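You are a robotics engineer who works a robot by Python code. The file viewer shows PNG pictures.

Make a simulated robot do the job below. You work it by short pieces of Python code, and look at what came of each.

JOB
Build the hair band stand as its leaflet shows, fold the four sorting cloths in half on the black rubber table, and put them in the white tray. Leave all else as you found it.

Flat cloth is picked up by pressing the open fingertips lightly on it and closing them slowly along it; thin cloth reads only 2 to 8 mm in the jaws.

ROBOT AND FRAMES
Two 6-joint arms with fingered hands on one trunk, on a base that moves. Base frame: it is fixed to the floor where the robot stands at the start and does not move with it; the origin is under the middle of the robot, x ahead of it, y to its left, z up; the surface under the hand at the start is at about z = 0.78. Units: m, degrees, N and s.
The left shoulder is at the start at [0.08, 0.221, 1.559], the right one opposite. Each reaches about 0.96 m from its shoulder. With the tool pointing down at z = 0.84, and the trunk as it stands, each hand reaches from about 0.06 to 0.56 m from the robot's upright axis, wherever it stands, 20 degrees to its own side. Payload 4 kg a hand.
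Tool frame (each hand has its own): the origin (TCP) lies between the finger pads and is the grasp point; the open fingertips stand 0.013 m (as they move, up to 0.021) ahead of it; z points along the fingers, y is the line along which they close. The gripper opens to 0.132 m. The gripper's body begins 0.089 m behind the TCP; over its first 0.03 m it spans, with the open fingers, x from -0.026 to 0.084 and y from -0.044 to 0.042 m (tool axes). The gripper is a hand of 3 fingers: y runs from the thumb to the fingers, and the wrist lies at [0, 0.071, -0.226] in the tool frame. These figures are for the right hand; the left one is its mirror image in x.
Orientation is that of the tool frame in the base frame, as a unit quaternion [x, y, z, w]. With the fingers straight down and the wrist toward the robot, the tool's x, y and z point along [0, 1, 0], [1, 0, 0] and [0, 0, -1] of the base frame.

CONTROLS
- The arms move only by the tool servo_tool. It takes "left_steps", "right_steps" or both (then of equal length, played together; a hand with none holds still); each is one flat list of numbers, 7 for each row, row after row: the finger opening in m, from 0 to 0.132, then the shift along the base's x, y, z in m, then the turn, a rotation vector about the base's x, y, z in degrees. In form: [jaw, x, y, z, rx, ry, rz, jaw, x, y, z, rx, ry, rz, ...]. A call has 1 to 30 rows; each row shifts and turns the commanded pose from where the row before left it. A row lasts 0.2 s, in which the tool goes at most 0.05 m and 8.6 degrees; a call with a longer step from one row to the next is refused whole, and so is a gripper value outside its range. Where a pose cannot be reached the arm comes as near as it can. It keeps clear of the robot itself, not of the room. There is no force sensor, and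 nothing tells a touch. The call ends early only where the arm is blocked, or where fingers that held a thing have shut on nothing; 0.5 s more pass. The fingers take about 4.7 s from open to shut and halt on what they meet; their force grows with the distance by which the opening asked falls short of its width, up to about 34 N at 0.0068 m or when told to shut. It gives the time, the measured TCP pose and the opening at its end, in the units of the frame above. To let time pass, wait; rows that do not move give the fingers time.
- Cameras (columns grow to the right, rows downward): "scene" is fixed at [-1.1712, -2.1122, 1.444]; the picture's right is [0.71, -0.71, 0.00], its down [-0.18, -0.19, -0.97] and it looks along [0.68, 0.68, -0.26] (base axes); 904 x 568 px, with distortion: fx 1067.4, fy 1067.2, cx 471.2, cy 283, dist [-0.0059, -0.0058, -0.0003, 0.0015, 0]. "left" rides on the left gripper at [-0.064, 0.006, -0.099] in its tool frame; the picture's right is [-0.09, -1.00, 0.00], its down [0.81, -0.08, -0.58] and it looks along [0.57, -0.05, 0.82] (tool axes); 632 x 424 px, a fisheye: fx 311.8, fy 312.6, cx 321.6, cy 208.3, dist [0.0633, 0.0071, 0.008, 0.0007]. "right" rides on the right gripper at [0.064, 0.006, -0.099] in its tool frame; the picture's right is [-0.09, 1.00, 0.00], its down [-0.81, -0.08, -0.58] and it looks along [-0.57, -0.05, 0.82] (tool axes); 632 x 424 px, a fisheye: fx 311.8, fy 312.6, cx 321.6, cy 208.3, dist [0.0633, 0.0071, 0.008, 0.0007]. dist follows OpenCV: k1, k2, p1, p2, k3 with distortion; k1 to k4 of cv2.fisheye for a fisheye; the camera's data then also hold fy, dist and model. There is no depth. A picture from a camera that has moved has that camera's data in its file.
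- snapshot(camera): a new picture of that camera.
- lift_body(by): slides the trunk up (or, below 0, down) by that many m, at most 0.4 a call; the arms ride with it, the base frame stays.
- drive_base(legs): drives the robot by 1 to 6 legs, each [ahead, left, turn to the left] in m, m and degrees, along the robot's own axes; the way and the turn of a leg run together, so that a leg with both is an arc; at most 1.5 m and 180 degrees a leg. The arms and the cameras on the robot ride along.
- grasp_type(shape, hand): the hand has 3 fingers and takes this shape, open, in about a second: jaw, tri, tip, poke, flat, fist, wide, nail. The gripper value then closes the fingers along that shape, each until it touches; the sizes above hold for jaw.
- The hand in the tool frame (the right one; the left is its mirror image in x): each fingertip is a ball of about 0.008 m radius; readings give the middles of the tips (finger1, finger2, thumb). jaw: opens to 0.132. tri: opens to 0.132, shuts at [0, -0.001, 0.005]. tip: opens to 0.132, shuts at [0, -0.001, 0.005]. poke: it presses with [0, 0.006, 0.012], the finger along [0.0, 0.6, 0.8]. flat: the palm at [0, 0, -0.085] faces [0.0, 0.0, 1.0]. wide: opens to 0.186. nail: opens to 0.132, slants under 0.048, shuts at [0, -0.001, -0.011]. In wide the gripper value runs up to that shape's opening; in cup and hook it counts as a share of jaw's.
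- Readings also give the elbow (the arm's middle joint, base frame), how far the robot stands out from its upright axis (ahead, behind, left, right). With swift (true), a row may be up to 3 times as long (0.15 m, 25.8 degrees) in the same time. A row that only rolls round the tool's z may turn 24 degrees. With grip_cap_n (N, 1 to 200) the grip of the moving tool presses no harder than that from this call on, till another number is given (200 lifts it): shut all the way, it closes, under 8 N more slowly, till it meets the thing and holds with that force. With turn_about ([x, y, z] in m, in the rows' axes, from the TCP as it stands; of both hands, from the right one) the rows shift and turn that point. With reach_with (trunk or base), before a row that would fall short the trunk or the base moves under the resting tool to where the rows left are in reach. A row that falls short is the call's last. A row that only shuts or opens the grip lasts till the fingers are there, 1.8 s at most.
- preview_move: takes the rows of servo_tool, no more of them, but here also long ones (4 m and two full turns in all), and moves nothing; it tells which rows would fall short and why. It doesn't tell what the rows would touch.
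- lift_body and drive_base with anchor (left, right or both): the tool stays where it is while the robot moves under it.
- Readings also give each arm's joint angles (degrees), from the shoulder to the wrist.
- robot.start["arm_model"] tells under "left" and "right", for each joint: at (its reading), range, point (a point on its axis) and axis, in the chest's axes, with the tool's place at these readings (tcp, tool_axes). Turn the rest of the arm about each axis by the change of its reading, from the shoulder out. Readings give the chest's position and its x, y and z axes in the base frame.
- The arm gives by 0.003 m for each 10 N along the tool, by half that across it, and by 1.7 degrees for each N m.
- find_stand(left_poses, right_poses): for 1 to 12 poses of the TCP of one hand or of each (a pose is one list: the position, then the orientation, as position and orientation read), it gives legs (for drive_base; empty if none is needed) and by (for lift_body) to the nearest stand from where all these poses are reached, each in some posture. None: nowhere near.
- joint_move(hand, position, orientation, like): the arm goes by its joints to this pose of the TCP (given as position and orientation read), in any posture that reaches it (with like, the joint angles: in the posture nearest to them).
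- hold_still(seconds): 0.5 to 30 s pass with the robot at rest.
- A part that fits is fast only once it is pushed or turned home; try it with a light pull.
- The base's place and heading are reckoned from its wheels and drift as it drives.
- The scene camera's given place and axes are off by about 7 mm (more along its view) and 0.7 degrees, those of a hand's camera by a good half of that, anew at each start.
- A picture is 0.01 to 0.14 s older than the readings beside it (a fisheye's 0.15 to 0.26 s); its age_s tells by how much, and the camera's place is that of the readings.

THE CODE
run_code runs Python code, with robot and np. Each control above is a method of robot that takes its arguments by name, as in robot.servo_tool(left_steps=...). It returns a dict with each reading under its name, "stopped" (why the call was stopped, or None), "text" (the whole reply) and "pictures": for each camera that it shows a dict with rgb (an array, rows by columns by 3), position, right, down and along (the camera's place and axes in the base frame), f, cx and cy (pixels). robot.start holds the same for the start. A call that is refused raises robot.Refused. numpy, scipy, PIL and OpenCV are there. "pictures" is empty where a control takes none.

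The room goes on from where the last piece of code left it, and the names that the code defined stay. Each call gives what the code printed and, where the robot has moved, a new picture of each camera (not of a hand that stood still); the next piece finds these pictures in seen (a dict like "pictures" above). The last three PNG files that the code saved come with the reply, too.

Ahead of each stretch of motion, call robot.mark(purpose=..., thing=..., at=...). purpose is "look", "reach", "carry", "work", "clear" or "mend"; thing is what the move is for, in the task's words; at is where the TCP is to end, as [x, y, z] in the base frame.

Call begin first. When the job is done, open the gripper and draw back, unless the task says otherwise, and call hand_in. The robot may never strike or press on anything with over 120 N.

Request:
begin()

```text
The code runs in /workdir/runs/start0.
t: 0.0
left_position: [0.5665, -0.0368, 0.9683]
left_orientation: [0.707, 0.707, -0.001, -0.001]
left_gripper_width: 0.1319
left_shape: jaw
left_fingertips: [[-0.0116, 0.0739, 0.0051], [0.0128, 0.0741, 0.0043], [-0.0005, -0.0748, 0.0041]]
left_joint angles: [-24.9, 43.8, 0.0, 32.5, 17.0, -112.5, 26.2]
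left_elbow: [0.34, 0.1, 1.314]
right_position: [0.6, -0.2215, 0.9422]
right_orientation: [0.707, 0.707, 0.0, -0.001]
right_gripper_width: 0.1319
right_shape: jaw
right_fingertips: [[0.0123, 0.0744, 0.0056], [-0.0115, 0.0743, 0.0052], [0.0, -0.0747, 0.0032]]
right_joint angles: [0.0, 38.8, 0.0, 37.2, 0.0, -115.9, 0.0]
right_elbow: [0.345, -0.221, 1.29]
trunk travel left (down, up): [-0.811, 0.029]
robot x, y, heading: [0.0005, -0.0009, -0.0]
stands out: [0.73, 0.29, 0.32, 0.29]
chest position: [0.0055, -0.0012, 1.5584]
chest axes: [[1.0, 0.0, -0.0035], [0.0, 1.0, 0.0008], [0.0035, -0.0008, 1.0]]
at 0 s; pictures: scene, right, left
```

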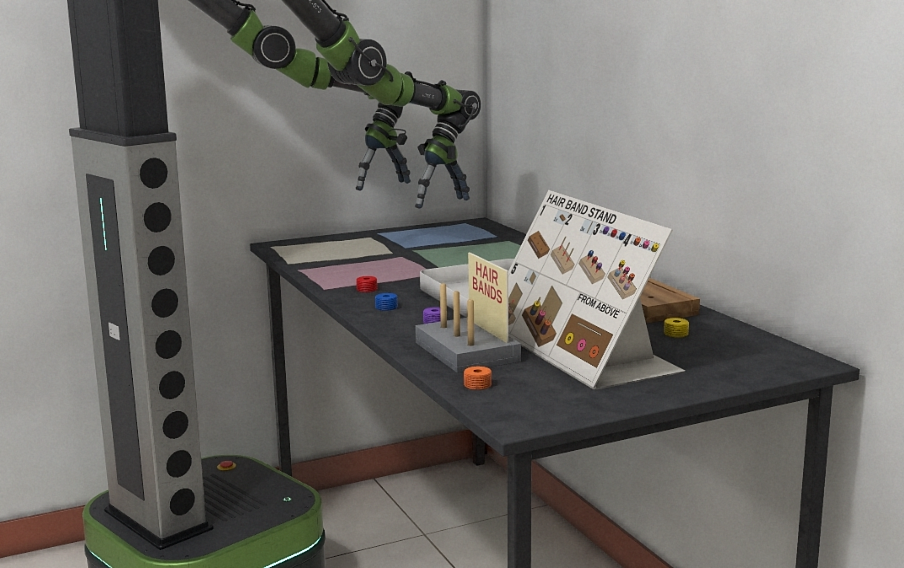

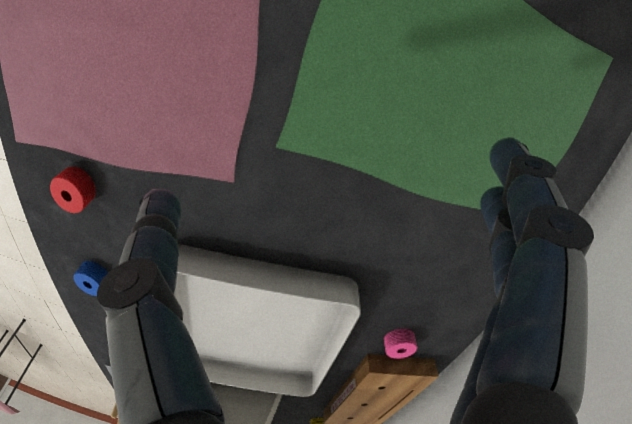

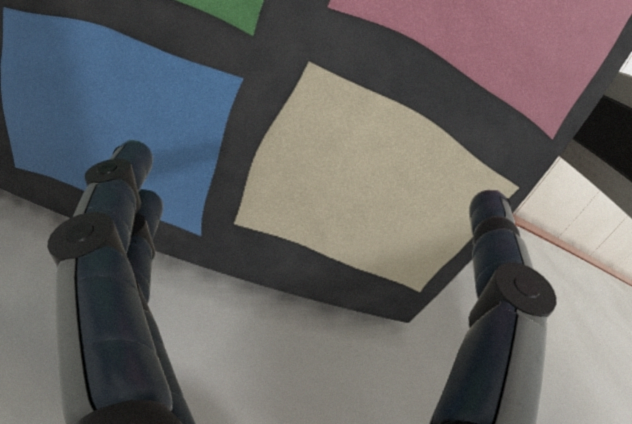

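```python
from PIL import Image
import cv2, json
print(robot.start.keys())
print(json.dumps(robot.start['arm_model'],default=str))
P=robot.start['pictures']
for k,v in P.items():
    print(k,{a:(b if a!='rgb' else b.shape) for a,b in v.items()})
sc=P['scene']['rgb']
def crop(img,x0,y0,x1,y1,s,name):
    Image.fromarray(img[y0:y1,x0:x1]).resize((int((x1-x0)*s),int((y1-y0)*s)),Image.LANCZOS).save(name)
crop(sc,490,180,720,400,5,'a.png')
crop(sc,240,200,560,410,4,'b.png')
```

```text
dict_keys(['stopped', 'text', 't', 'left_position', 'left_orientation', 'left_gripper_width', 'left_shape', 'left_fingertips', 'left_joint angles', 'left_elbow', 'right_position', 'right_orientation', 'right_gripper_width', 'right_shape', 'right_fingertips', 'right_joint angles', 'right_elbow', 'trunk travel left (down, up)', 'robot x, y, heading', 'stands out', 'chest position', 'chest axes', 'pictures', 'arm_model'])
{"left": {"at": [-24.9, 43.79, 0.0, 32.5, 16.98, -112.55, 26.24], "range": [[-107.0, 107.0], [-66.0, 124.0], [0.0, 0.0], [2.0, 147.0], [-164.0, 164.0], [-115.0, 115.0], [-172.0, 172.0]], "point": [[0.0742, 0.2221, 0.1038], [0.0745, 0.222, 0.0002], [0.1454, 0.1892, -0.0807], [0.3356, 0.101, -0.2432], [0.4241, 0.06, -0.3057], [0.6292, -0.0352, -0.36], [0.5845, -0.0352, -0.4139]], "axis": [[-0.0035, 0.0008, 1.0], [-0.4211, -0.907, -0.0008], [0.0, 0.0, 0.0], [-0.4211, -0.907, -0.0008], [-0.882, 0.4093, 0.2337], [-0.3409, -0.8964, 0.2831], [0.6387, 0.0001, 0.7695]], "slides": [false, false, false, false, false, false, false], "tcp": [0.5597, -0.0353, -0.586], "tool_axes": [[0.0008, 1.0, -0.0008], [1.0, -0.0008, 0.0053], [0.0053, -0.0008, -1.0]]}, "right": {"at": [0.0, 38.8, 0.0, 37.15, 0.01, -115.87, -0.03], "range": [[-107.0, 107.0], [-66.0, 124.0], [0.0, 0.0], [2.0, 147.0], [-164.0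, 164.0], [-115.0, 115.0], [-172.0, 172.0]], "point": [[0.0742, -0.2196, 0.1042], [0.0745, -0.2197, 0.0006], [0.1453, -0.2197, -0.0869], [0.34, -0.2199, -0.267], [0.4372, -0.2199, -0.33], [0.663, -0.2199, -0.3857], [0.6183, -0.22, -0.4395]], "axis": [[0.0035, -0.0008, -1.0], [0.0, -1.0, 0.0008], [0.0, 0.0, 0.0], [0.0, -1.0, 0.0008], [0.9709, -0.0002, -0.2393], [0.0, -1.0, 0.0006], [-0.639, -0.0005, -0.7692]], "slides": [false, false, false, false, false, false, false], "tcp": [0.5934, -0.22, -0.6116], "tool_axes": [[-0.0004, 1.0, -0.0003], [1.0, 0.0004, 0.0049], [0.0049, -0.0003, -1.0]]}}
scene {'position': array([-1.1712, -2.1122,  1.444 ]), 'right': array([ 0.7082, -0.706 ,  0.    ]), 'down': array([-0.1845, -0.1851, -0.9652]), 'along': array([ 0.6815,  0.6836, -0.2613]), 'f': 1067.4, 'cx': 471.2, 'cy': 283.0, 'fy': 1067.2, 'dist': array([-0.0059, -0.0058, -0.0003,  0.0015,  0.    ]), 'model': 'radial', 'age_s': 0.054, 'rgb': (568, 904, 3)}
right {'position': array([ 0.6055, -0.1579,  1.0412]), 'right': array([ 0.9958, -0.0915, -0.0024]), 'down': array([-0.0735, -0.8159,  0.5735]), 'along': array([-0.0544, -0.571 , -0.8191]), 'f': 311.8, 'cx': 321.6, 'cy': 208.3, 'fy': 312.6, 'dist': array([0.0633, 0.0071, 0.008 , 0.0007]), 'model': 'fisheye', 'age_s': 0.152, 'rgb': (424, 632, 3)}
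left {'position': array([ 0.5726, -0.1013,  1.0675]), 'right': array([-0.9957, -0.093 ,  0.0016]), 'down': array([-0.075 ,  0.8135,  0.5767]), 'along': array([-0.055 ,  0.5742, -0.8169]), 'f': 311.8, 'cx': 321.6, 'cy': 208.3, 'fy': 312.6, 'dist': array([0.0633, 0.0071, 0.008 , 0.0007]), 'model': 'fisheye', 'age_s': 0.171, 'rgb': (424, 632, 3)}
at 0 s; pictures: a.png, b.png
```

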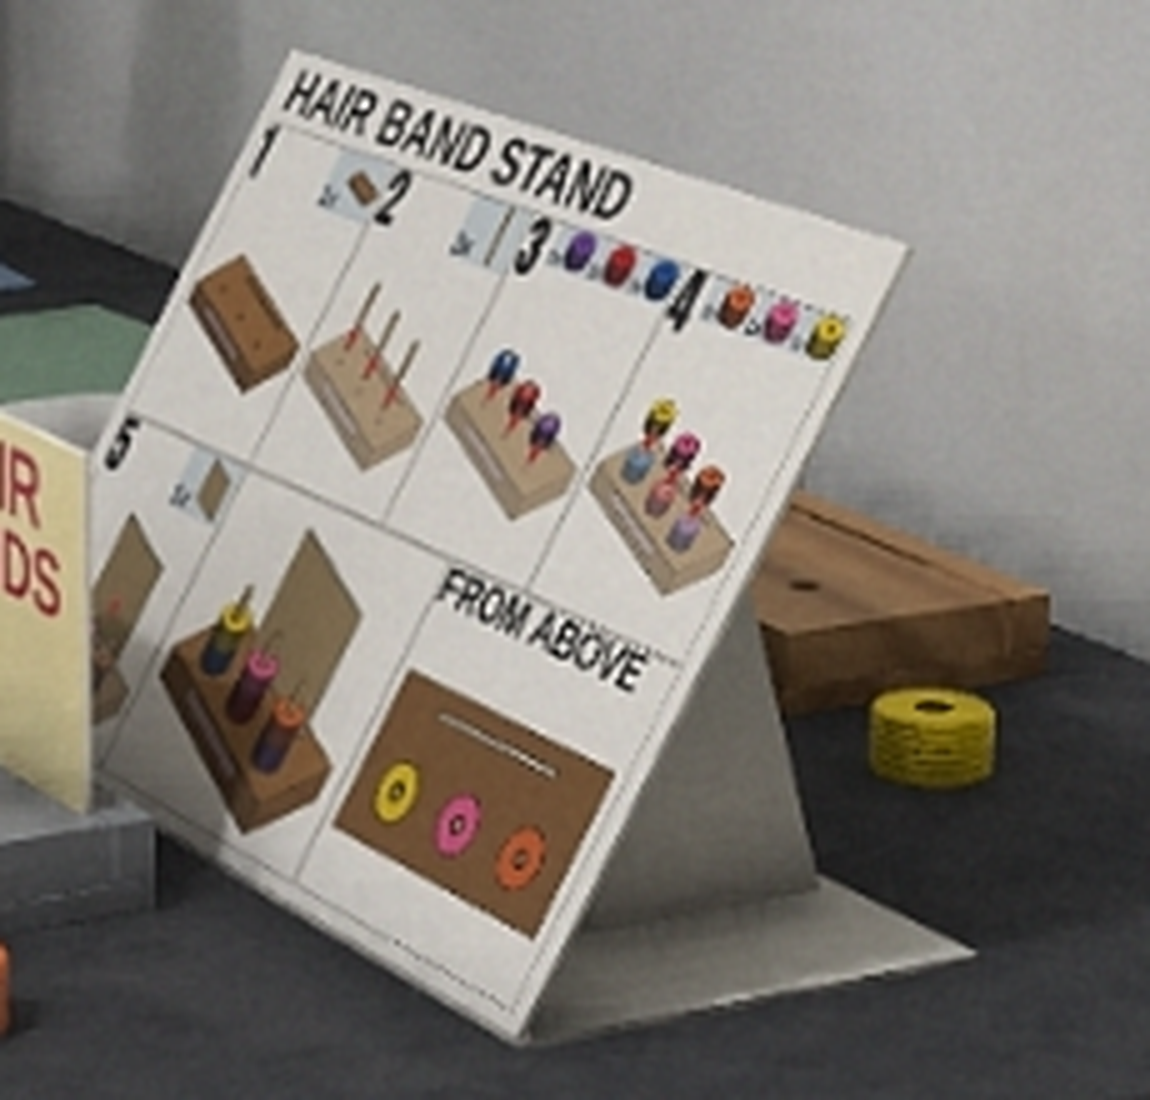

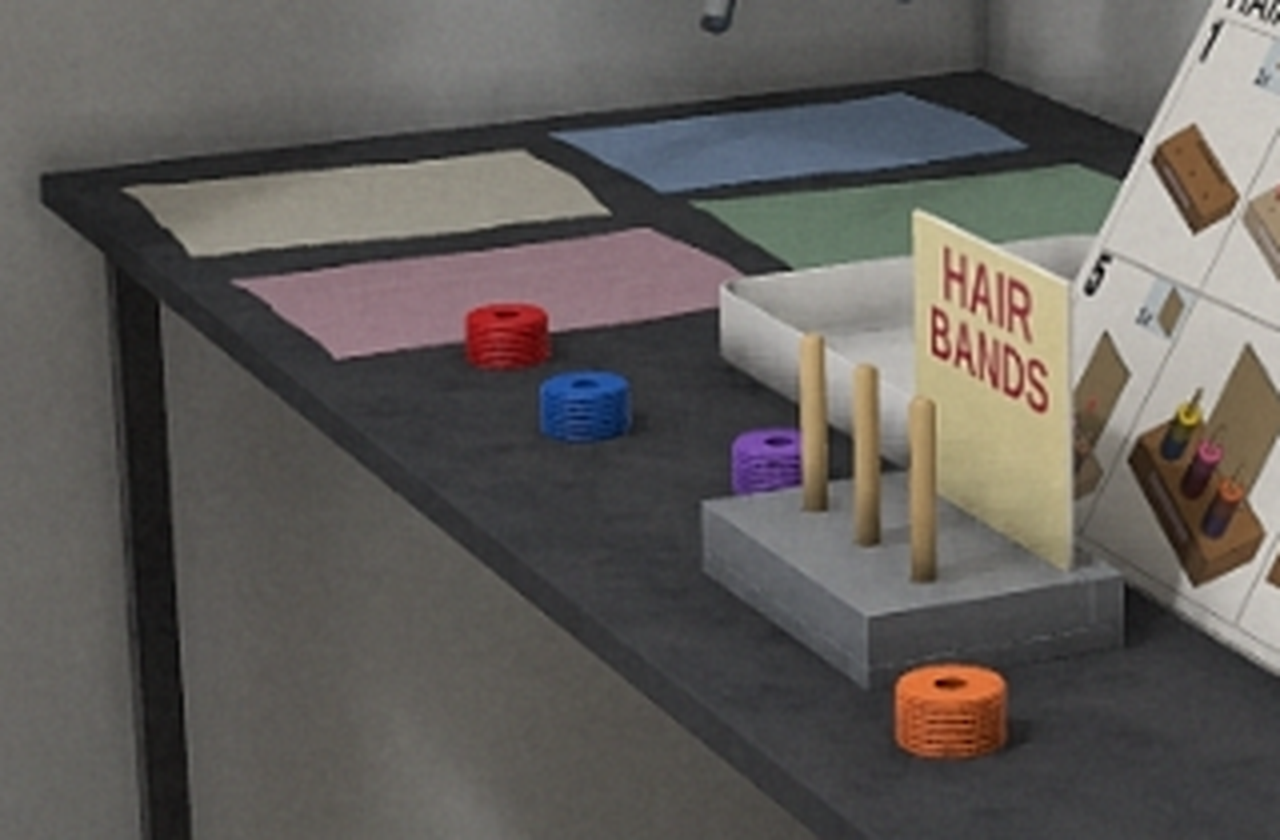

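```python
from scipy.spatial.transform import Rotation as R
np.set_printoptions(precision=4,suppress=True,linewidth=160)
def Kof(c): return np.array([[c['f'],0,c['cx']],[0,c['fy'],c['cy']],[0,0,1.]])
def Rof(c):
    M=np.array([c['right'],c['down'],c['along']]).T
    U,S,Vt=np.linalg.svd(M); return U@Vt
def rays(c,uv):
    uv=np.array(uv,float).reshape(-1,1,2)
    if c['model']=='fisheye':
        x=(uv[:,0,0]-c['cx'])/c['f']; y=(uv[:,0,1]-c['cy'])/c['fy']
        td=np.hypot(x,y); th=td.copy(); k=c['dist']
        for _ in range(20):
            f=th*(1+k[0]*th**2+k[1]*th**4+k[2]*th**6+k[3]*th**8)-td
            df=1+3*k[0]*th**2+5*k[1]*th**4+7*k[2]*th**6+9*k[3]*th**8
            th-=f/df
        s=np.sin(th)/np.maximum(td,1e-9)
        d=np.stack([x*s,y*s,np.cos(th)],1)
    else:
        n=cv2.undistortPoints(uv,Kof(c),np.array(c['dist']))[:,0]
        d=np.c_[n,np.ones(len(n))]; d/=np.linalg.norm(d,axis=1)[:,None]
    return d@Rof(c).T
def onz(c,uv,z):
    d=rays(c,uv); p=np.array(c['position'])
    return p+d*((z-p[2])/d[:,2])[:,None]
def proj(c,X):
    X=np.array(X,float).reshape(-1,3)
    q=(X-np.array(c['position']))@Rof(c); k=c['dist']
    if c['model']=='fisheye':
        r=np.hypot(q[:,0],q[:,1]); th=np.arctan2(r,q[:,2])
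        td=th*(1+k[0]*th**2+k[1]*th**4+k[2]*th**6+k[3]*th**8)
        s=td/np.maximum(r,1e-9)
        return np.c_[c['f']*q[:,0]*s+c['cx'],c['fy']*q[:,1]*s+c['cy']]
    return cv2.projectPoints(q,np.zeros(3),np.zeros(3),Kof(c),np.array(k))[0][:,0]
def tri(obs):
    A=np.zeros((3,3)); b=np.zeros(3)
    for c,uv in obs:
        d=rays(c,uv)[0]; M=np.eye(3)-np.outer(d,d); A+=M; b+=M@np.array(c['position'])
    X=np.linalg.solve(A,b)
    return X,[np.round(proj(c,X)[0]-uv,1).tolist() for c,uv in obs]
def ortho(c,x0,x1,y0,y1,z,res=0.001,grid=0.05,name=None):
    # picture up = +x, picture left = +y
    xs=np.arange(x1,x0,-res); ys=np.arange(y1,y0,-res)
    Y,X=np.meshgrid(ys,xs)
    uv=proj(c,np.c_[X.ravel(),Y.ravel(),np.full(X.size,z)]).astype(np.float32)
    im=cv2.remap(c['rgb'],uv[:,0].reshape(X.shape),uv[:,1].reshape(X.shape),cv2.INTER_CUBIC)
    if grid:
        ov=im.copy()
        for x in np.arange(np.ceil(x0/grid)*grid,x1,grid):
            r=int(round((x1-x)/res)); cv2.line(ov,(0,r),(im.shape[1],r),(0,255,255),1); cv2.putText(im,'%.3f'%x if grid<0.02 else '%.2f'%x,(0,r-2),0,0.4,(255,255,0),1)
        for y in np.arange(np.ceil(y0/grid)*grid,y1,grid):
            r=int(round((y1-y)/res)); cv2.line(ov,(r,0),(r,im.shape[0]),(0,255,255),1); cv2.putText(im,'%.3f'%y if grid<0.02 else '%.2f'%y,(r+2,12),0,0.4,(255,255,0),1)
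        im=cv2.addWeighted(im,0.75,ov,0.25,0)
    if name: Image.fromarray(im).save(name)
    return im
S0,R0,L0=P['scene'],P['right'],P['left']
print('table',onz(S0,[(251,244),(486,218),(859,370),(505,446)],0.78))
print('red',tri([(S0,(367,278)),(R0,(69,192))]))
print('blue',tri([(S0,(386,296)),(R0,(87,285))]))
print('pink corner',tri([(S0,(324,289)),(R0,(15,141))]))
print('beige c',tri([(S0,(271,247)),(L0,(420,292))]))
print('blue c',tri([(S0,(378,233)),(L0,(201,235))]))
ortho(R0,0.2,1.1,-1.1,0.1,0.78,0.001,0.1,'a.png')
ortho(L0,0.2,1.1,-0.4,0.6,0.78,0.001,0.1,'b.png')
ortho(S0,0.1,1.1,-1.3,0.5,0.78,0.0015,0.1,'c.png')
```

```text
table [[ 0.4208  0.3441  0.78  ]
 [ 1.1319  0.1337  0.78  ]
 [ 0.6322 -1.3074  0.78  ]
 [-0.0736 -1.084   0.78  ]]
red (array([ 0.3299, -0.2708,  0.8149]), [[0.9, 0.4], [-2.0, -0.5]])
blue (array([ 0.2637, -0.4126,  0.8147]), [[0.1, 0.0], [-0.2, -0.1]])
pink corner (array([ 0.2531, -0.2094,  0.791 ]), [[1.0, 0.7], [-2.4, -0.5]])
beige c (array([0.4031, 0.2212, 0.7945]), [[0.1, 0.1], [0.1, 0.3]])
blue c (array([0.6926, 0.1309, 0.8031]), [[-1.5, -0.4], [-2.5, -2.8]])
at 0 s; pictures: a.png, b.png, c.png
```

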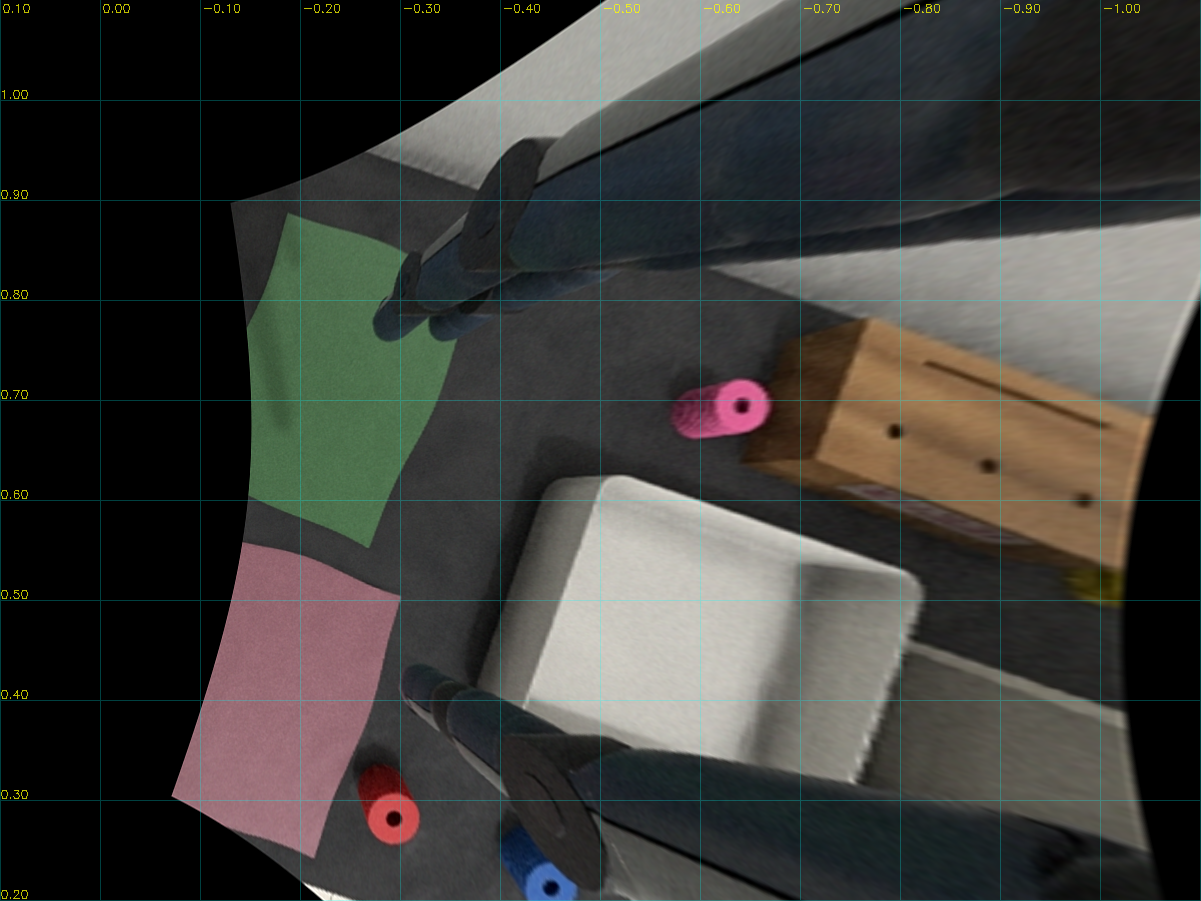

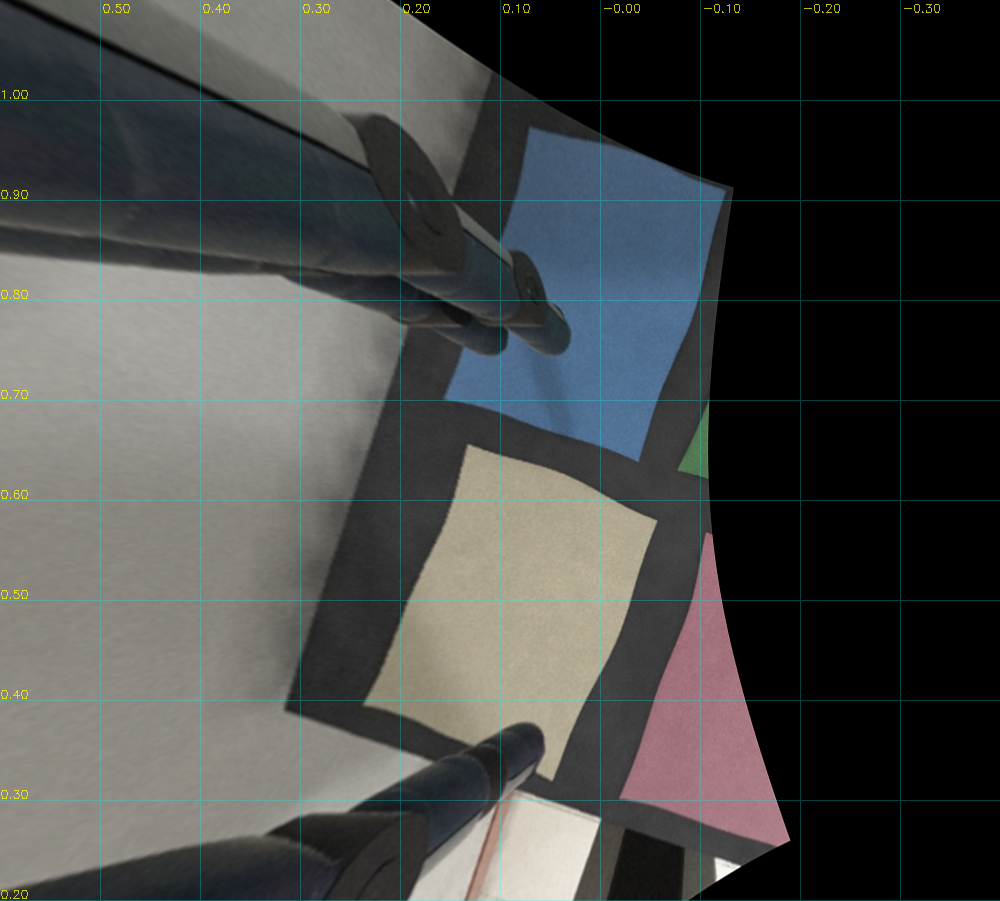

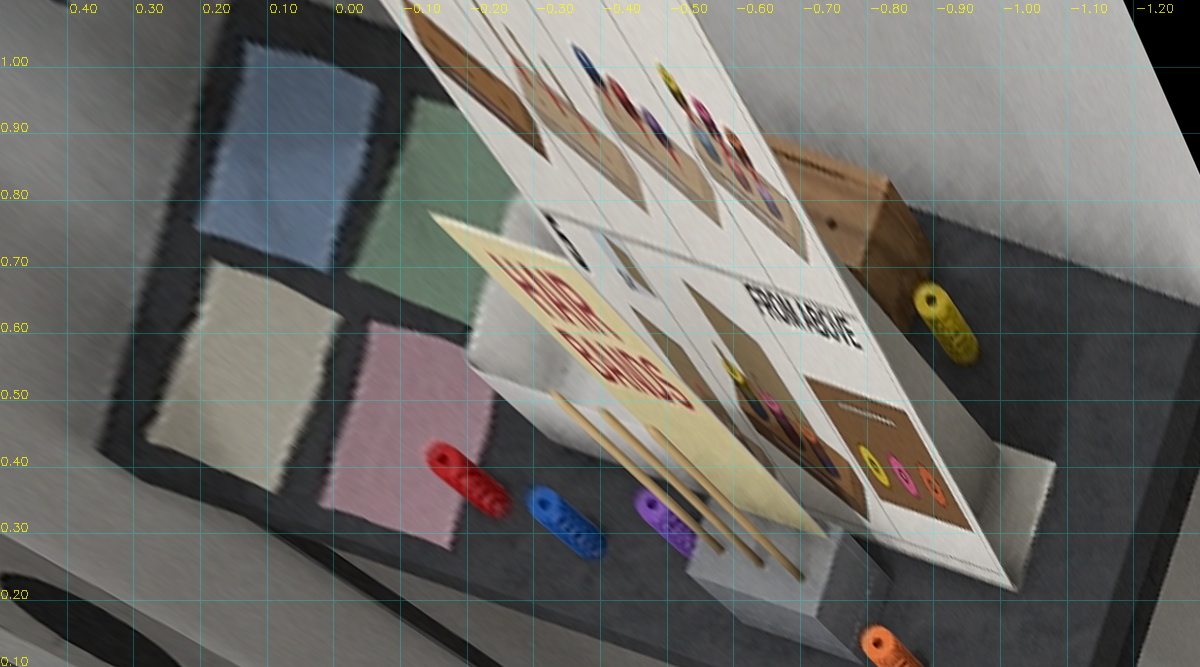

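```python
def zoom(img,x0,y0,x1,y1,s,name=None,step=10,pts=None,gain=1.0,gamma=1.0):
    if isinstance(img,dict): img=img['rgb']
    H,W=img.shape[:2]; x0=max(0,int(x0));y0=max(0,int(y0));x1=min(W,int(x1));y1=min(H,int(y1))
    a=(np.clip((img[y0:y1,x0:x1]/255.*gain),0,1)**gamma*255).astype(np.uint8)
    im=cv2.resize(a,None,fx=s,fy=s,interpolation=cv2.INTER_CUBIC)
    if step:
        for x in range((x0//step+1)*step,x1,step):
            c=int((x-x0+0.5)*s); cv2.line(im,(c,0),(c,8),(255,255,0),1)
            if x%(2*step)==0: cv2.putText(im,str(x),(c-12,20),0,0.4,(255,255,0),1)
        for y in range((y0//step+1)*step,y1,step):
            c=int((y-y0+0.5)*s); cv2.line(im,(0,c),(8,c),(255,255,0),1)
            if y%(2*step)==0: cv2.putText(im,str(y),(10,c+4),0,0.4,(255,255,0),1)
    if pts is not None:
        for p in pts:
            cv2.drawMarker(im,(int(round((p[0]-x0+0.5)*s-0.5)),int(round((p[1]-y0+0.5)*s-0.5))),(0,255,0),cv2.MARKER_CROSS,7,1)
    if name: Image.fromarray(im).save(name)
    return im
zoom(S0,240,130,540,330,4,'a.png')
zoom(S0,400,180,720,410,4,'b.png')
zoom(R0,280,280,480,424,6,'c.png')
```

```text
at 0 s; pictures: a.png, b.png, c.png
```

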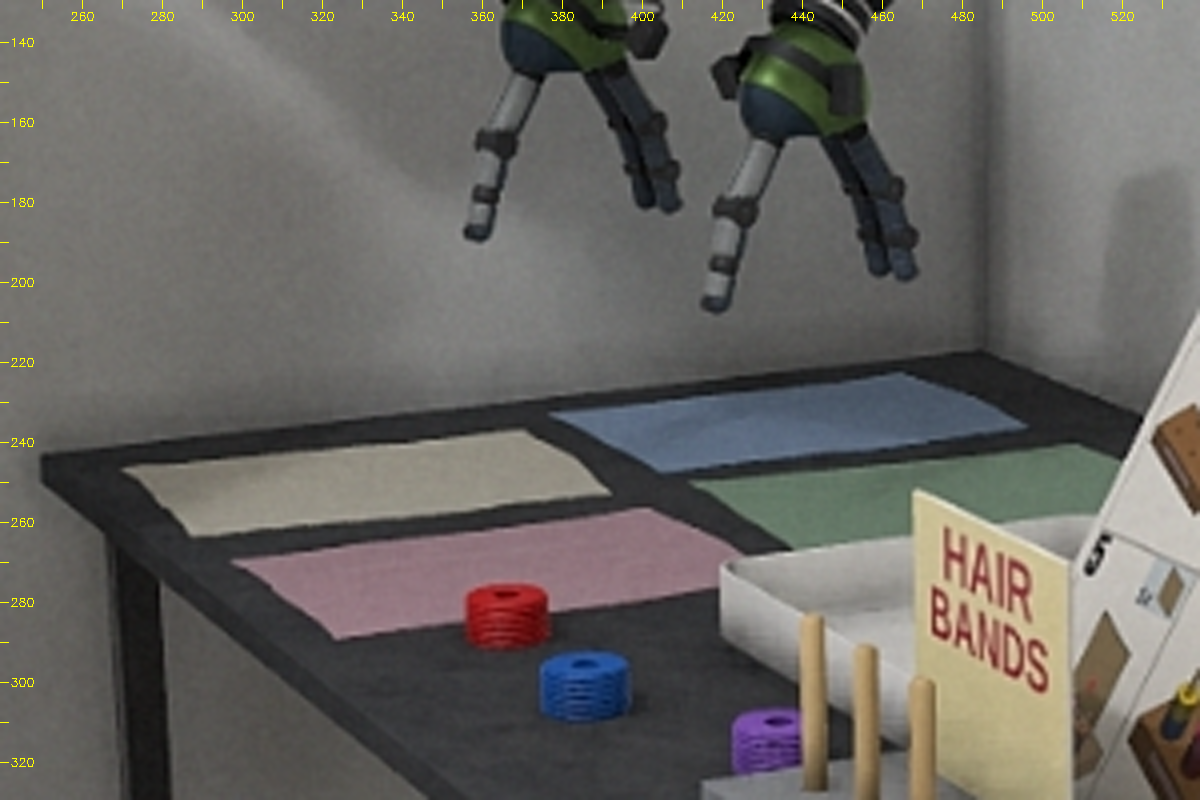

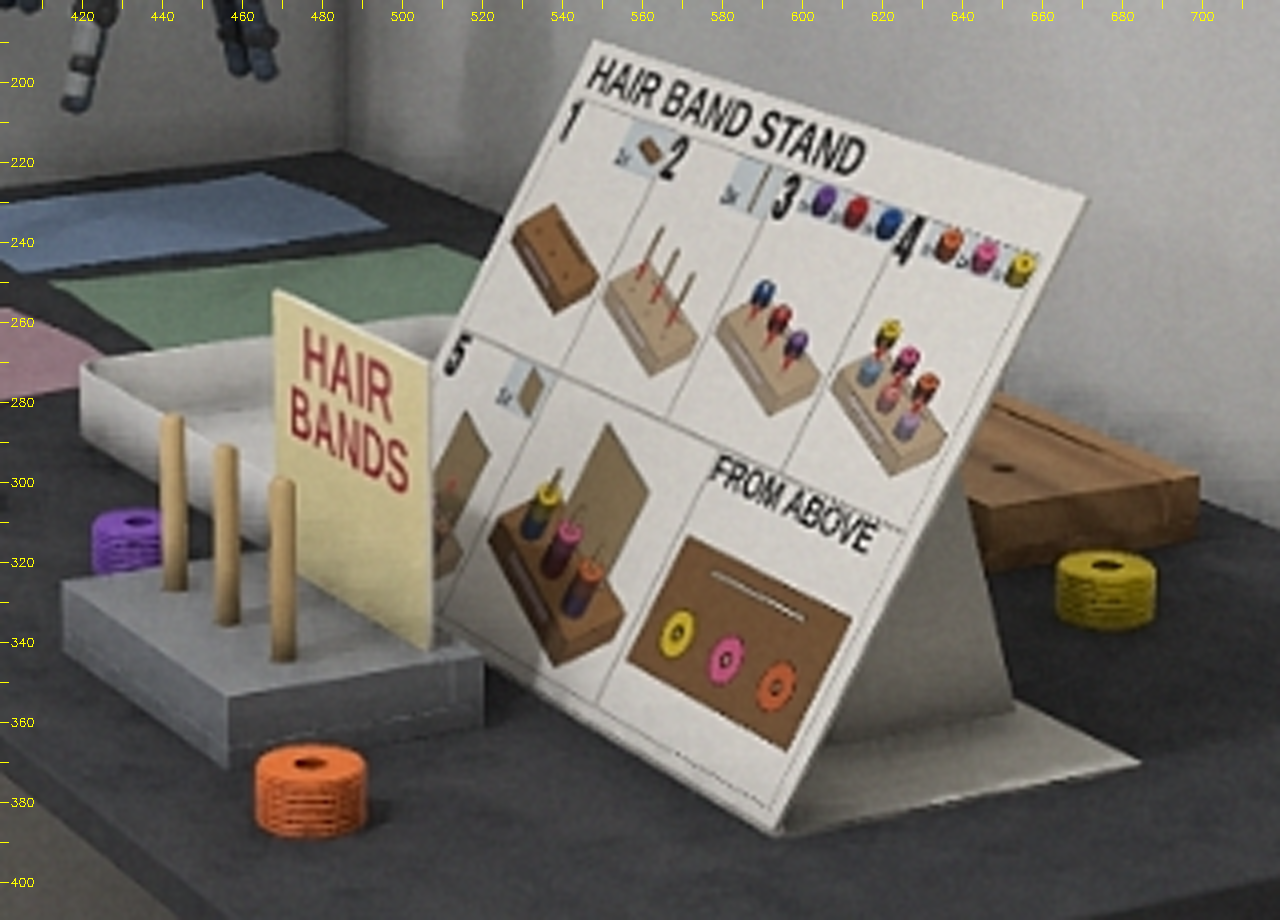

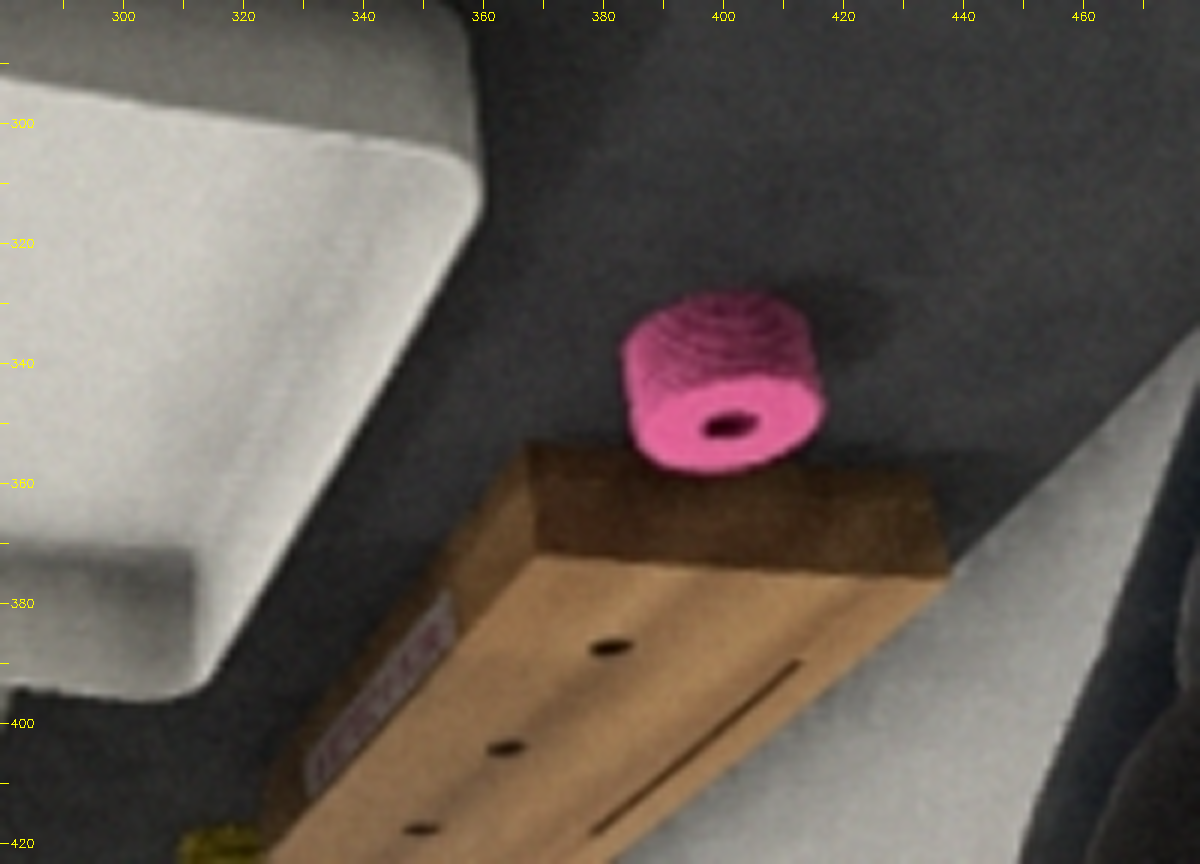

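```python
from scipy.optimize import least_squares
def adj(c,rv,dt):
    d=dict(c); M=Rof(c)@R.from_rotvec(rv).as_matrix()
    d['right'],d['down'],d['along']=M[:,0],M[:,1],M[:,2]; d['position']=np.array(c['position'])+Rof(c)@dt
    return d
st=robot.start
def tipw(r,h,i): return np.array(r[h+'_position'])+R.from_quat(r[h+'_orientation']).apply(r[h+'_fingertips'][i])
obs={ 'b_nl':dict(S=(270,246.3),L=(420,292)),'b_fl':dict(S=(371,237),L=(234,222)),'b_fr':dict(S=(392.5,252.8),L=(309,61)),'b_nr':dict(S=(287,263.8),L=(519,188)),
'u_nl':dict(S=(376.5,232.8),L=(201,235)),'u_fl':dict(S=(465.8,222.8),L=(15,168)),'u_fr':dict(S=(496.3,236.3),L=(3,7)),'u_nr':dict(S=(404.5,247.8),L=(243,78)),
'g_nl':dict(S=(411.5,249.8),L=(253,36)),'g_fl':dict(S=(509,240.8),R=(613,58)),'p_nl':dict(S=(297.3,270),L=(554,138)),'p_nr':dict(S=(323.5,289.3),R=(15,141)),
'tab':dict(S=(250,243.3),L=(409,322)),'red':dict(S=(366.3,277.8),R=(69,192)),'blue':dict(S=(385.8,295.3),R=(87,285)),'h3':dict(S=(650.5,296.3),R=(349.7,417.7))}
names=list(obs); cams0=dict(S=S0,L=L0,R=R0)
X0=np.array([tri([(cams0[k],np.array(v)) for k,v in obs[n].items()])[0] for n in names])
def unpack(p): return {k:adj(cams0[k],p[6*i:6*i+3],p[6*i+3:6*i+6]) for i,k in enumerate('SLR')},p[18],p[19:].reshape(-1,3)
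def res(p):
    cs,zt,X=unpack(p); r=[]
    for n,x in zip(names,X):
        for k,v in obs[n].items(): r+=list((proj(cs[k],x)[0]-v)/(0.6 if k=='S' else 1.2))
        if '_' in n or n=='tab': r.append((x[2]-zt)/0.001)
    r+=list((proj(cs['S'],tipw(st,'left',2))[0]-(359,186.5))/0.7)+list((proj(cs['S'],tipw(st,'right',2))[0]-(418.5,204.3))/0.7)
    for i,(a,b) in enumerate([(0.5,0.006),(0.3,0.003),(0.3,0.003)]):
        r+=list(p[6*i:6*i+3]/np.radians(a))+list(p[6*i+3:6*i+6]/b)
    return np.array(r)
sol=least_squares(res,np.r_[np.zeros(18),0.78,X0.ravel()])
cs,zt,X=unpack(sol.x); print(zt,sol.cost, np.degrees(sol.x[:18].reshape(3,6)[:,:3]),sol.x[:18].reshape(3,6)[:,3:])
for n,x in zip(names,X): print(n,x)
Sadj=sol.x[:6].copy()
S1=cs['S']
tc=onz(S1,[(250,243.3),(485.5,217.3),(859,370),(505,446)],zt); print(tc)
for i in range(4):
    d=tc[(i+1)%4]-tc[i]; print(np.linalg.norm(d),np.degrees(np.arctan2(d[1],d[0])))
```

```text
0.782075038877539 8.44559270119687 [[-0.2777 -0.1959  0.4309]
 [-0.1198  0.0802  0.2345]
 [ 0.0106 -0.1749  0.0084]] [[ 0.0019  0.0029 -0.0002]
 [-0.0001 -0.0024  0.0019]
 [-0.0021 -0.0009 -0.0023]]
b_nl [0.3975 0.2326 0.7824]
b_fl [0.6545 0.1243 0.7822]
b_fr [ 0.5783 -0.0582  0.782 ]
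b_nr [0.3214 0.0475 0.7819]
u_nl [0.6981 0.1501 0.7823]
u_fl [0.9666 0.0671 0.7817]
u_fr [ 0.8994 -0.1251  0.7825]
u_nr [ 0.6366 -0.0394  0.782 ]
g_nl [ 0.6279 -0.0771  0.7826]
g_fl [ 0.8838 -0.1856  0.782 ]
p_nl [ 0.3027 -0.0214  0.7819]
p_nr [ 0.2392 -0.2101  0.7822]
tab [0.3888 0.3129 0.7812]
red [ 0.3152 -0.2741  0.8059]
blue [ 0.2479 -0.42    0.8079]
h3 [ 0.597  -0.8588  0.8198]
[[ 0.3825  0.3046  0.7821]
 [ 1.0595  0.0758  0.7821]
 [ 0.5739 -1.3287  0.7821]
 [-0.1008 -1.1022  0.7821]]
0.7146422671703238 -18.6751267510303
1.4860330752991473 -109.07335284536272
0.7117459135882045 161.44917535320812
1.4875598575963762 71.03868016139495
at 0 s; pictures: none, as the robot has not moved
```

```python
TH=np.radians(-18.9); RT=R.from_euler('z',TH).as_matrix()
def toT(X): return np.array(X)@RT
def toW(X): return np.array(X)@RT.T
ZT=0.781
def zb(X,Y): return (400+X/4-0.5,180+Y/4-0.5)
def above(c,uv,xy):
    d=rays(c,uv)[0]; p=np.array(c['position']); t=((np.array(xy[:2])-p[:2])@d[:2])/(d[:2]@d[:2]); return p+t*d
def onv(c,uv,v):
    d=toT(rays(c,uv)[0]); p=toT(c['position']); return p+d*(v-p[1])/d[1]
def onu(c,uv,u):
    d=toT(rays(c,uv)[0]); p=toT(c['position']); return p+d*(u-p[0])/d[0]
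print('table',toT(tc))
for n,x in zip(names,X): print(n,toT(x))
hb=onz(S1,[zb(229,768),zb(484,724),zb(63,636)],ZT); print('holder bottom',toT(hb))
print('holder top',above(S1,zb(229,696),hb[0]),above(S1,zb(484,654),hb[1]))
zh=above(S1,zb(229,696),hb[0])[2]
pb=onz(S1,[zb(176,588),zb(229,623),zb(285,658)],zh); print('pegs',toT(pb))
for p,t in zip(pb,[zb(172,414),zb(226,446),zb(282,478)]): print(toT(above(S1,t,p)))
sb=onz(S1,[zb(430,648)],zh)[0]; print('sign',toT(sb),toT(above(S1,zb(432,362),sb)), onu(S1,zb(275,290),toT(sb)[0]))
lb=onz(S1,[zb(778,836),zb(1140,763),zb(1012,701),zb(487,672)],ZT); print('leaflet foot',toT(lb))
lt=onv(S1,zb(1088,197),toT(lb[0])[1]); print('leaflet top right',lt,' left',toT(onz(S1,[zb(592,40)],lt[2])))
print('rings',toT(onz(S1,[zb(311,763),zb(1106,565),zb(138,521),(366.3,277.8),(385.8,295.3)],ZT+0.028)))
R1=cs['R']; L1=cs['L']
def zc(X,Y): return (280+X/6-0.5,280+Y/6-0.5)
print('pink',toT(onz(R1,[zc(730,426)],ZT+0.028)))
bb=onz(R1,[zc(527,443),zc(925,470)],ZT); print('base bottom',toT(bb),above(R1,zc(538,556),bb[0]))
print('base top',toT(onz(R1,[zc(538,556),zc(950,577),zc(610,647),zc(506,748),zc(421,829),zc(800,662),zc(593,833)],0.818)))
print('base scene',toT(onz(S1,[zb(1199,477),zb(1004,467)],0.818)),toT(onz(S1,[zb(1199,535)],ZT)))
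print('tray',toT(onz(R1,[(358,305),(312,396),(180,277)],0.825)),toT(onz(S1,[(420,271)],0.825)))
```

```text
table [[ 0.2632  0.4121  0.7821]
 [ 0.9779  0.4149  0.7821]
 [ 0.9734 -1.0711  0.7821]
 [ 0.2616 -1.0755  0.7821]]
b_nl [0.3007 0.3488 0.7824]
b_fl [0.579  0.3296 0.7822]
b_fr [0.5659 0.1323 0.782 ]
b_nr [0.2887 0.149  0.7819]
u_nl [0.6118 0.3681 0.7823]
u_fl [0.8928 0.3766 0.7817]
u_fr [0.8914 0.173  0.7825]
u_nr [0.615  0.1689 0.782 ]
g_nl [0.619  0.1304 0.7826]
g_fl [0.8962 0.1106 0.782 ]
p_nl [0.2933 0.0778 0.7819]
p_nr [ 0.2944 -0.1213  0.7822]
tab [0.2665 0.422  0.7812]
red [ 0.387  -0.1572  0.8059]
blue [ 0.3705 -0.317   0.8079]
h3 [ 0.843  -0.6191  0.8198]
holder bottom [[ 0.3358 -0.7486  0.781 ]
 [ 0.465  -0.7492  0.781 ]
 [ 0.343  -0.5422  0.781 ]]
holder top [ 0.0755 -0.8173  0.815 ] [ 0.1972 -0.8593  0.8149]
pegs [[ 0.3805 -0.5945  0.815 ]
 [ 0.3803 -0.6548  0.815 ]
 [ 0.3813 -0.7128  0.815 ]]
[ 0.38   -0.5942  0.9018]
[ 0.38   -0.6547  0.9013]
[ 0.3807 -0.7125  0.9007]
sign [ 0.4468 -0.7305  0.815 ] [ 0.4475 -0.7309  0.951 ] [ 0.4468 -0.5695  0.9495]
leaflet foot [[ 0.5086 -0.9317  0.781 ]
 [ 0.7003 -0.9286  0.781 ]
 [ 0.6984 -0.8335  0.781 ]
 [ 0.5015 -0.685   0.781 ]]
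leaflet top right [ 0.6563 -0.9317  1.0447]  left [[ 0.6546 -0.5129  1.0447]]
rings [[ 0.3376 -0.8282  0.809 ]
 [ 0.8092 -0.7537  0.809 ]
 [ 0.4176 -0.4662  0.809 ]
 [ 0.3828 -0.1659  0.809 ]
 [ 0.3693 -0.3208  0.809 ]]
pink [[ 0.8354 -0.3351  0.809 ]]
base bottom [[ 0.8066 -0.3991  0.781 ]
 [ 0.9349 -0.3999  0.781 ]] [ 0.6338 -0.6388  0.8159]
base top [[ 0.8048 -0.395   0.818 ]
 [ 0.9327 -0.3972  0.818 ]
 [ 0.848  -0.4512  0.818 ]
 [ 0.8459 -0.5368  0.818 ]
 [ 0.8443 -0.6236  0.818 ]
 [ 0.9137 -0.4578  0.818 ]
 [ 0.9098 -0.6212  0.818 ]]
base scene [[ 0.9253 -0.6753  0.818 ]
 [ 0.8471 -0.6134  0.818 ]] [[ 0.9382 -0.6614  0.781 ]]
tray [[ 0.7271 -0.2195  0.825 ]
 [ 0.7342 -0.4967  0.825 ]
 [ 0.5264 -0.2265  0.825 ]] [[ 0.4915 -0.223   0.825 ]]
at 0 s; pictures: none, as the robot has not moved
```

```python
zoom(S0,50,0,350,568,2,'a.png',step=20,gamma=0.7)
zoom(S0,150,0,500,220,3.5,'b.png',step=20,gamma=0.7)
zoom(S0,280,380,904,568,2,'c.png',step=20,gamma=0.7)
```

```text
at 0 s; pictures: a.png, b.png, c.png
```

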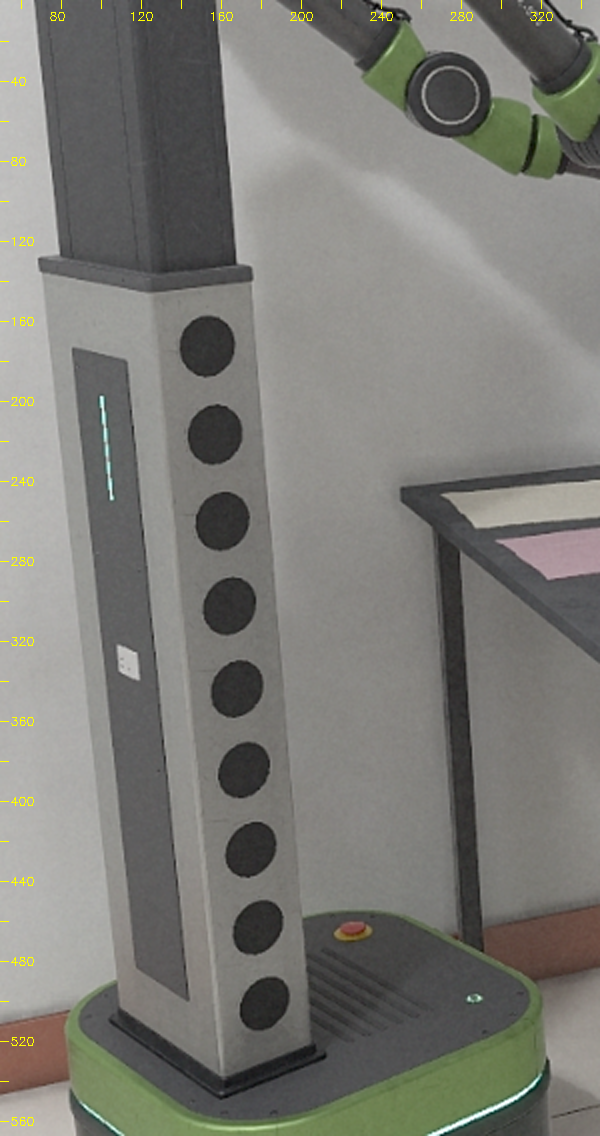

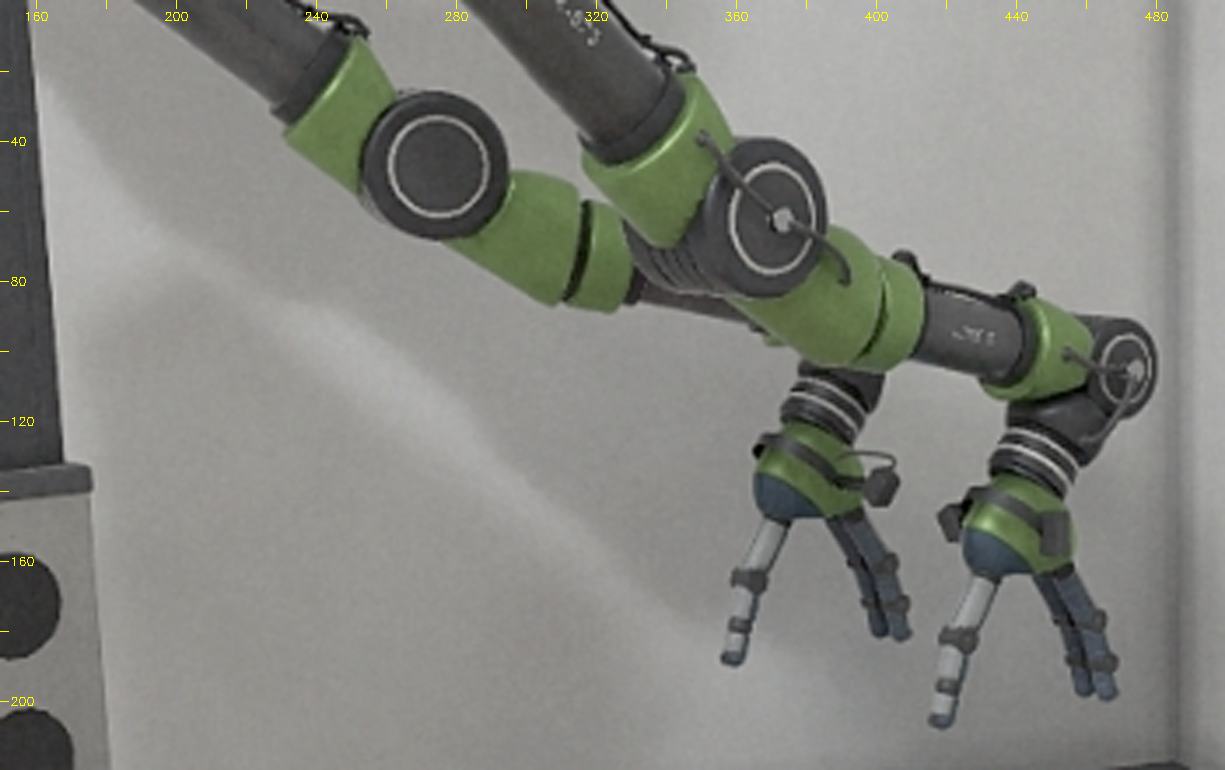

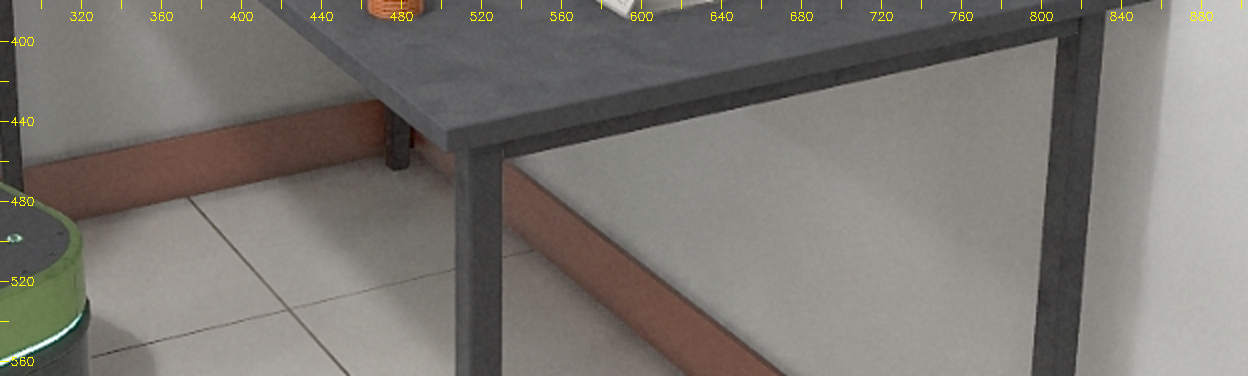

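```python
def za(X,Y): return (50+X/2,Y/2)
eL,eM,eR=[rays(S1,za(*p))[0] for p in [(118,1008),(222,1073),(311,1040)]]
p0=S1['position']
for zz in [0.25,0.28,0.31,0.34]:
    print(zz,[(p0+d*(zz-p0[2])/d[2])[:2] for d in (eL,eM,eR)])
def zd(X,Y): return (280+X/2,380+Y/2)
print('wall floor',toT(onz(S1,[zd(190,197),zd(80,220),zd(535,251),zd(680,374)],0.0)))
print('leg',toT(onz(S1,[zd(397,169)],0)))
AM=robot.start['arm_model']
def fk_chest(h,q,allpts=False):
    m=AM[h]; Rm=np.eye(3); t=np.zeros(3); pts=[]
    for i in range(7):
        p=np.array(m['point'][i]); pts.append(Rm@p+t)
        if i==2: continue
        a=np.array(m['axis'][i]); a=a/np.linalg.norm(a)
        Ri=R.from_rotvec(a*np.radians(q[i]-m['at'][i])).as_matrix()
        t=Rm@(p-Ri@p)+t; Rm=Rm@Ri
    pos=Rm@np.array(m['tcp'])+t; Rt=Rm@np.array(m['tool_axes']).T
    return (pos,Rt,np.array(pts)) if allpts else (pos,Rt)
for h in ['left','right']:
    p,Rt=fk_chest(h,st[h+'_joint angles']); C=np.array(st['chest axes']).T
    print(C@p+st['chest position'],st[h+'_position'], p+st['chest position'])
print(robot.find_stand(right_poses=[list(toW([0.846,-0.537,0.88]))+list((R.from_euler('z',TH)*R.from_quat([.7071,.7071,0,0])).as_quat())])['text'])
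```

```text
0.25 [array([-0.1506,  0.1664]), array([-0.1425, -0.068 ]), array([-0.0295, -0.0717])]
0.28 [array([-0.1763,  0.109 ]), array([-0.1684, -0.1195]), array([-0.0582, -0.1231])]
0.31 [array([-0.2019,  0.0516]), array([-0.1943, -0.1711]), array([-0.087 , -0.1746])]
0.34 [array([-0.2276, -0.0059]), array([-0.2202, -0.2226]), array([-0.1157, -0.226 ])]
wall floor [[ 0.6075  0.4384  0.    ]
 [ 0.4323  0.4397  0.    ]
 [ 0.9895  0.0476  0.    ]
 [ 0.9865 -0.3317  0.    ]]
leg [[0.934  0.3847 0.    ]]
[ 0.5634 -0.0363  0.9705] [0.5665, -0.0368, 0.9683] [ 0.5654 -0.0368  0.9725]
[ 0.5969 -0.2208  0.9448] [0.6, -0.2215, 0.9422] [ 0.5991 -0.2213  0.9471]
legs: None
by: None
at 0 s; pictures: scene
```

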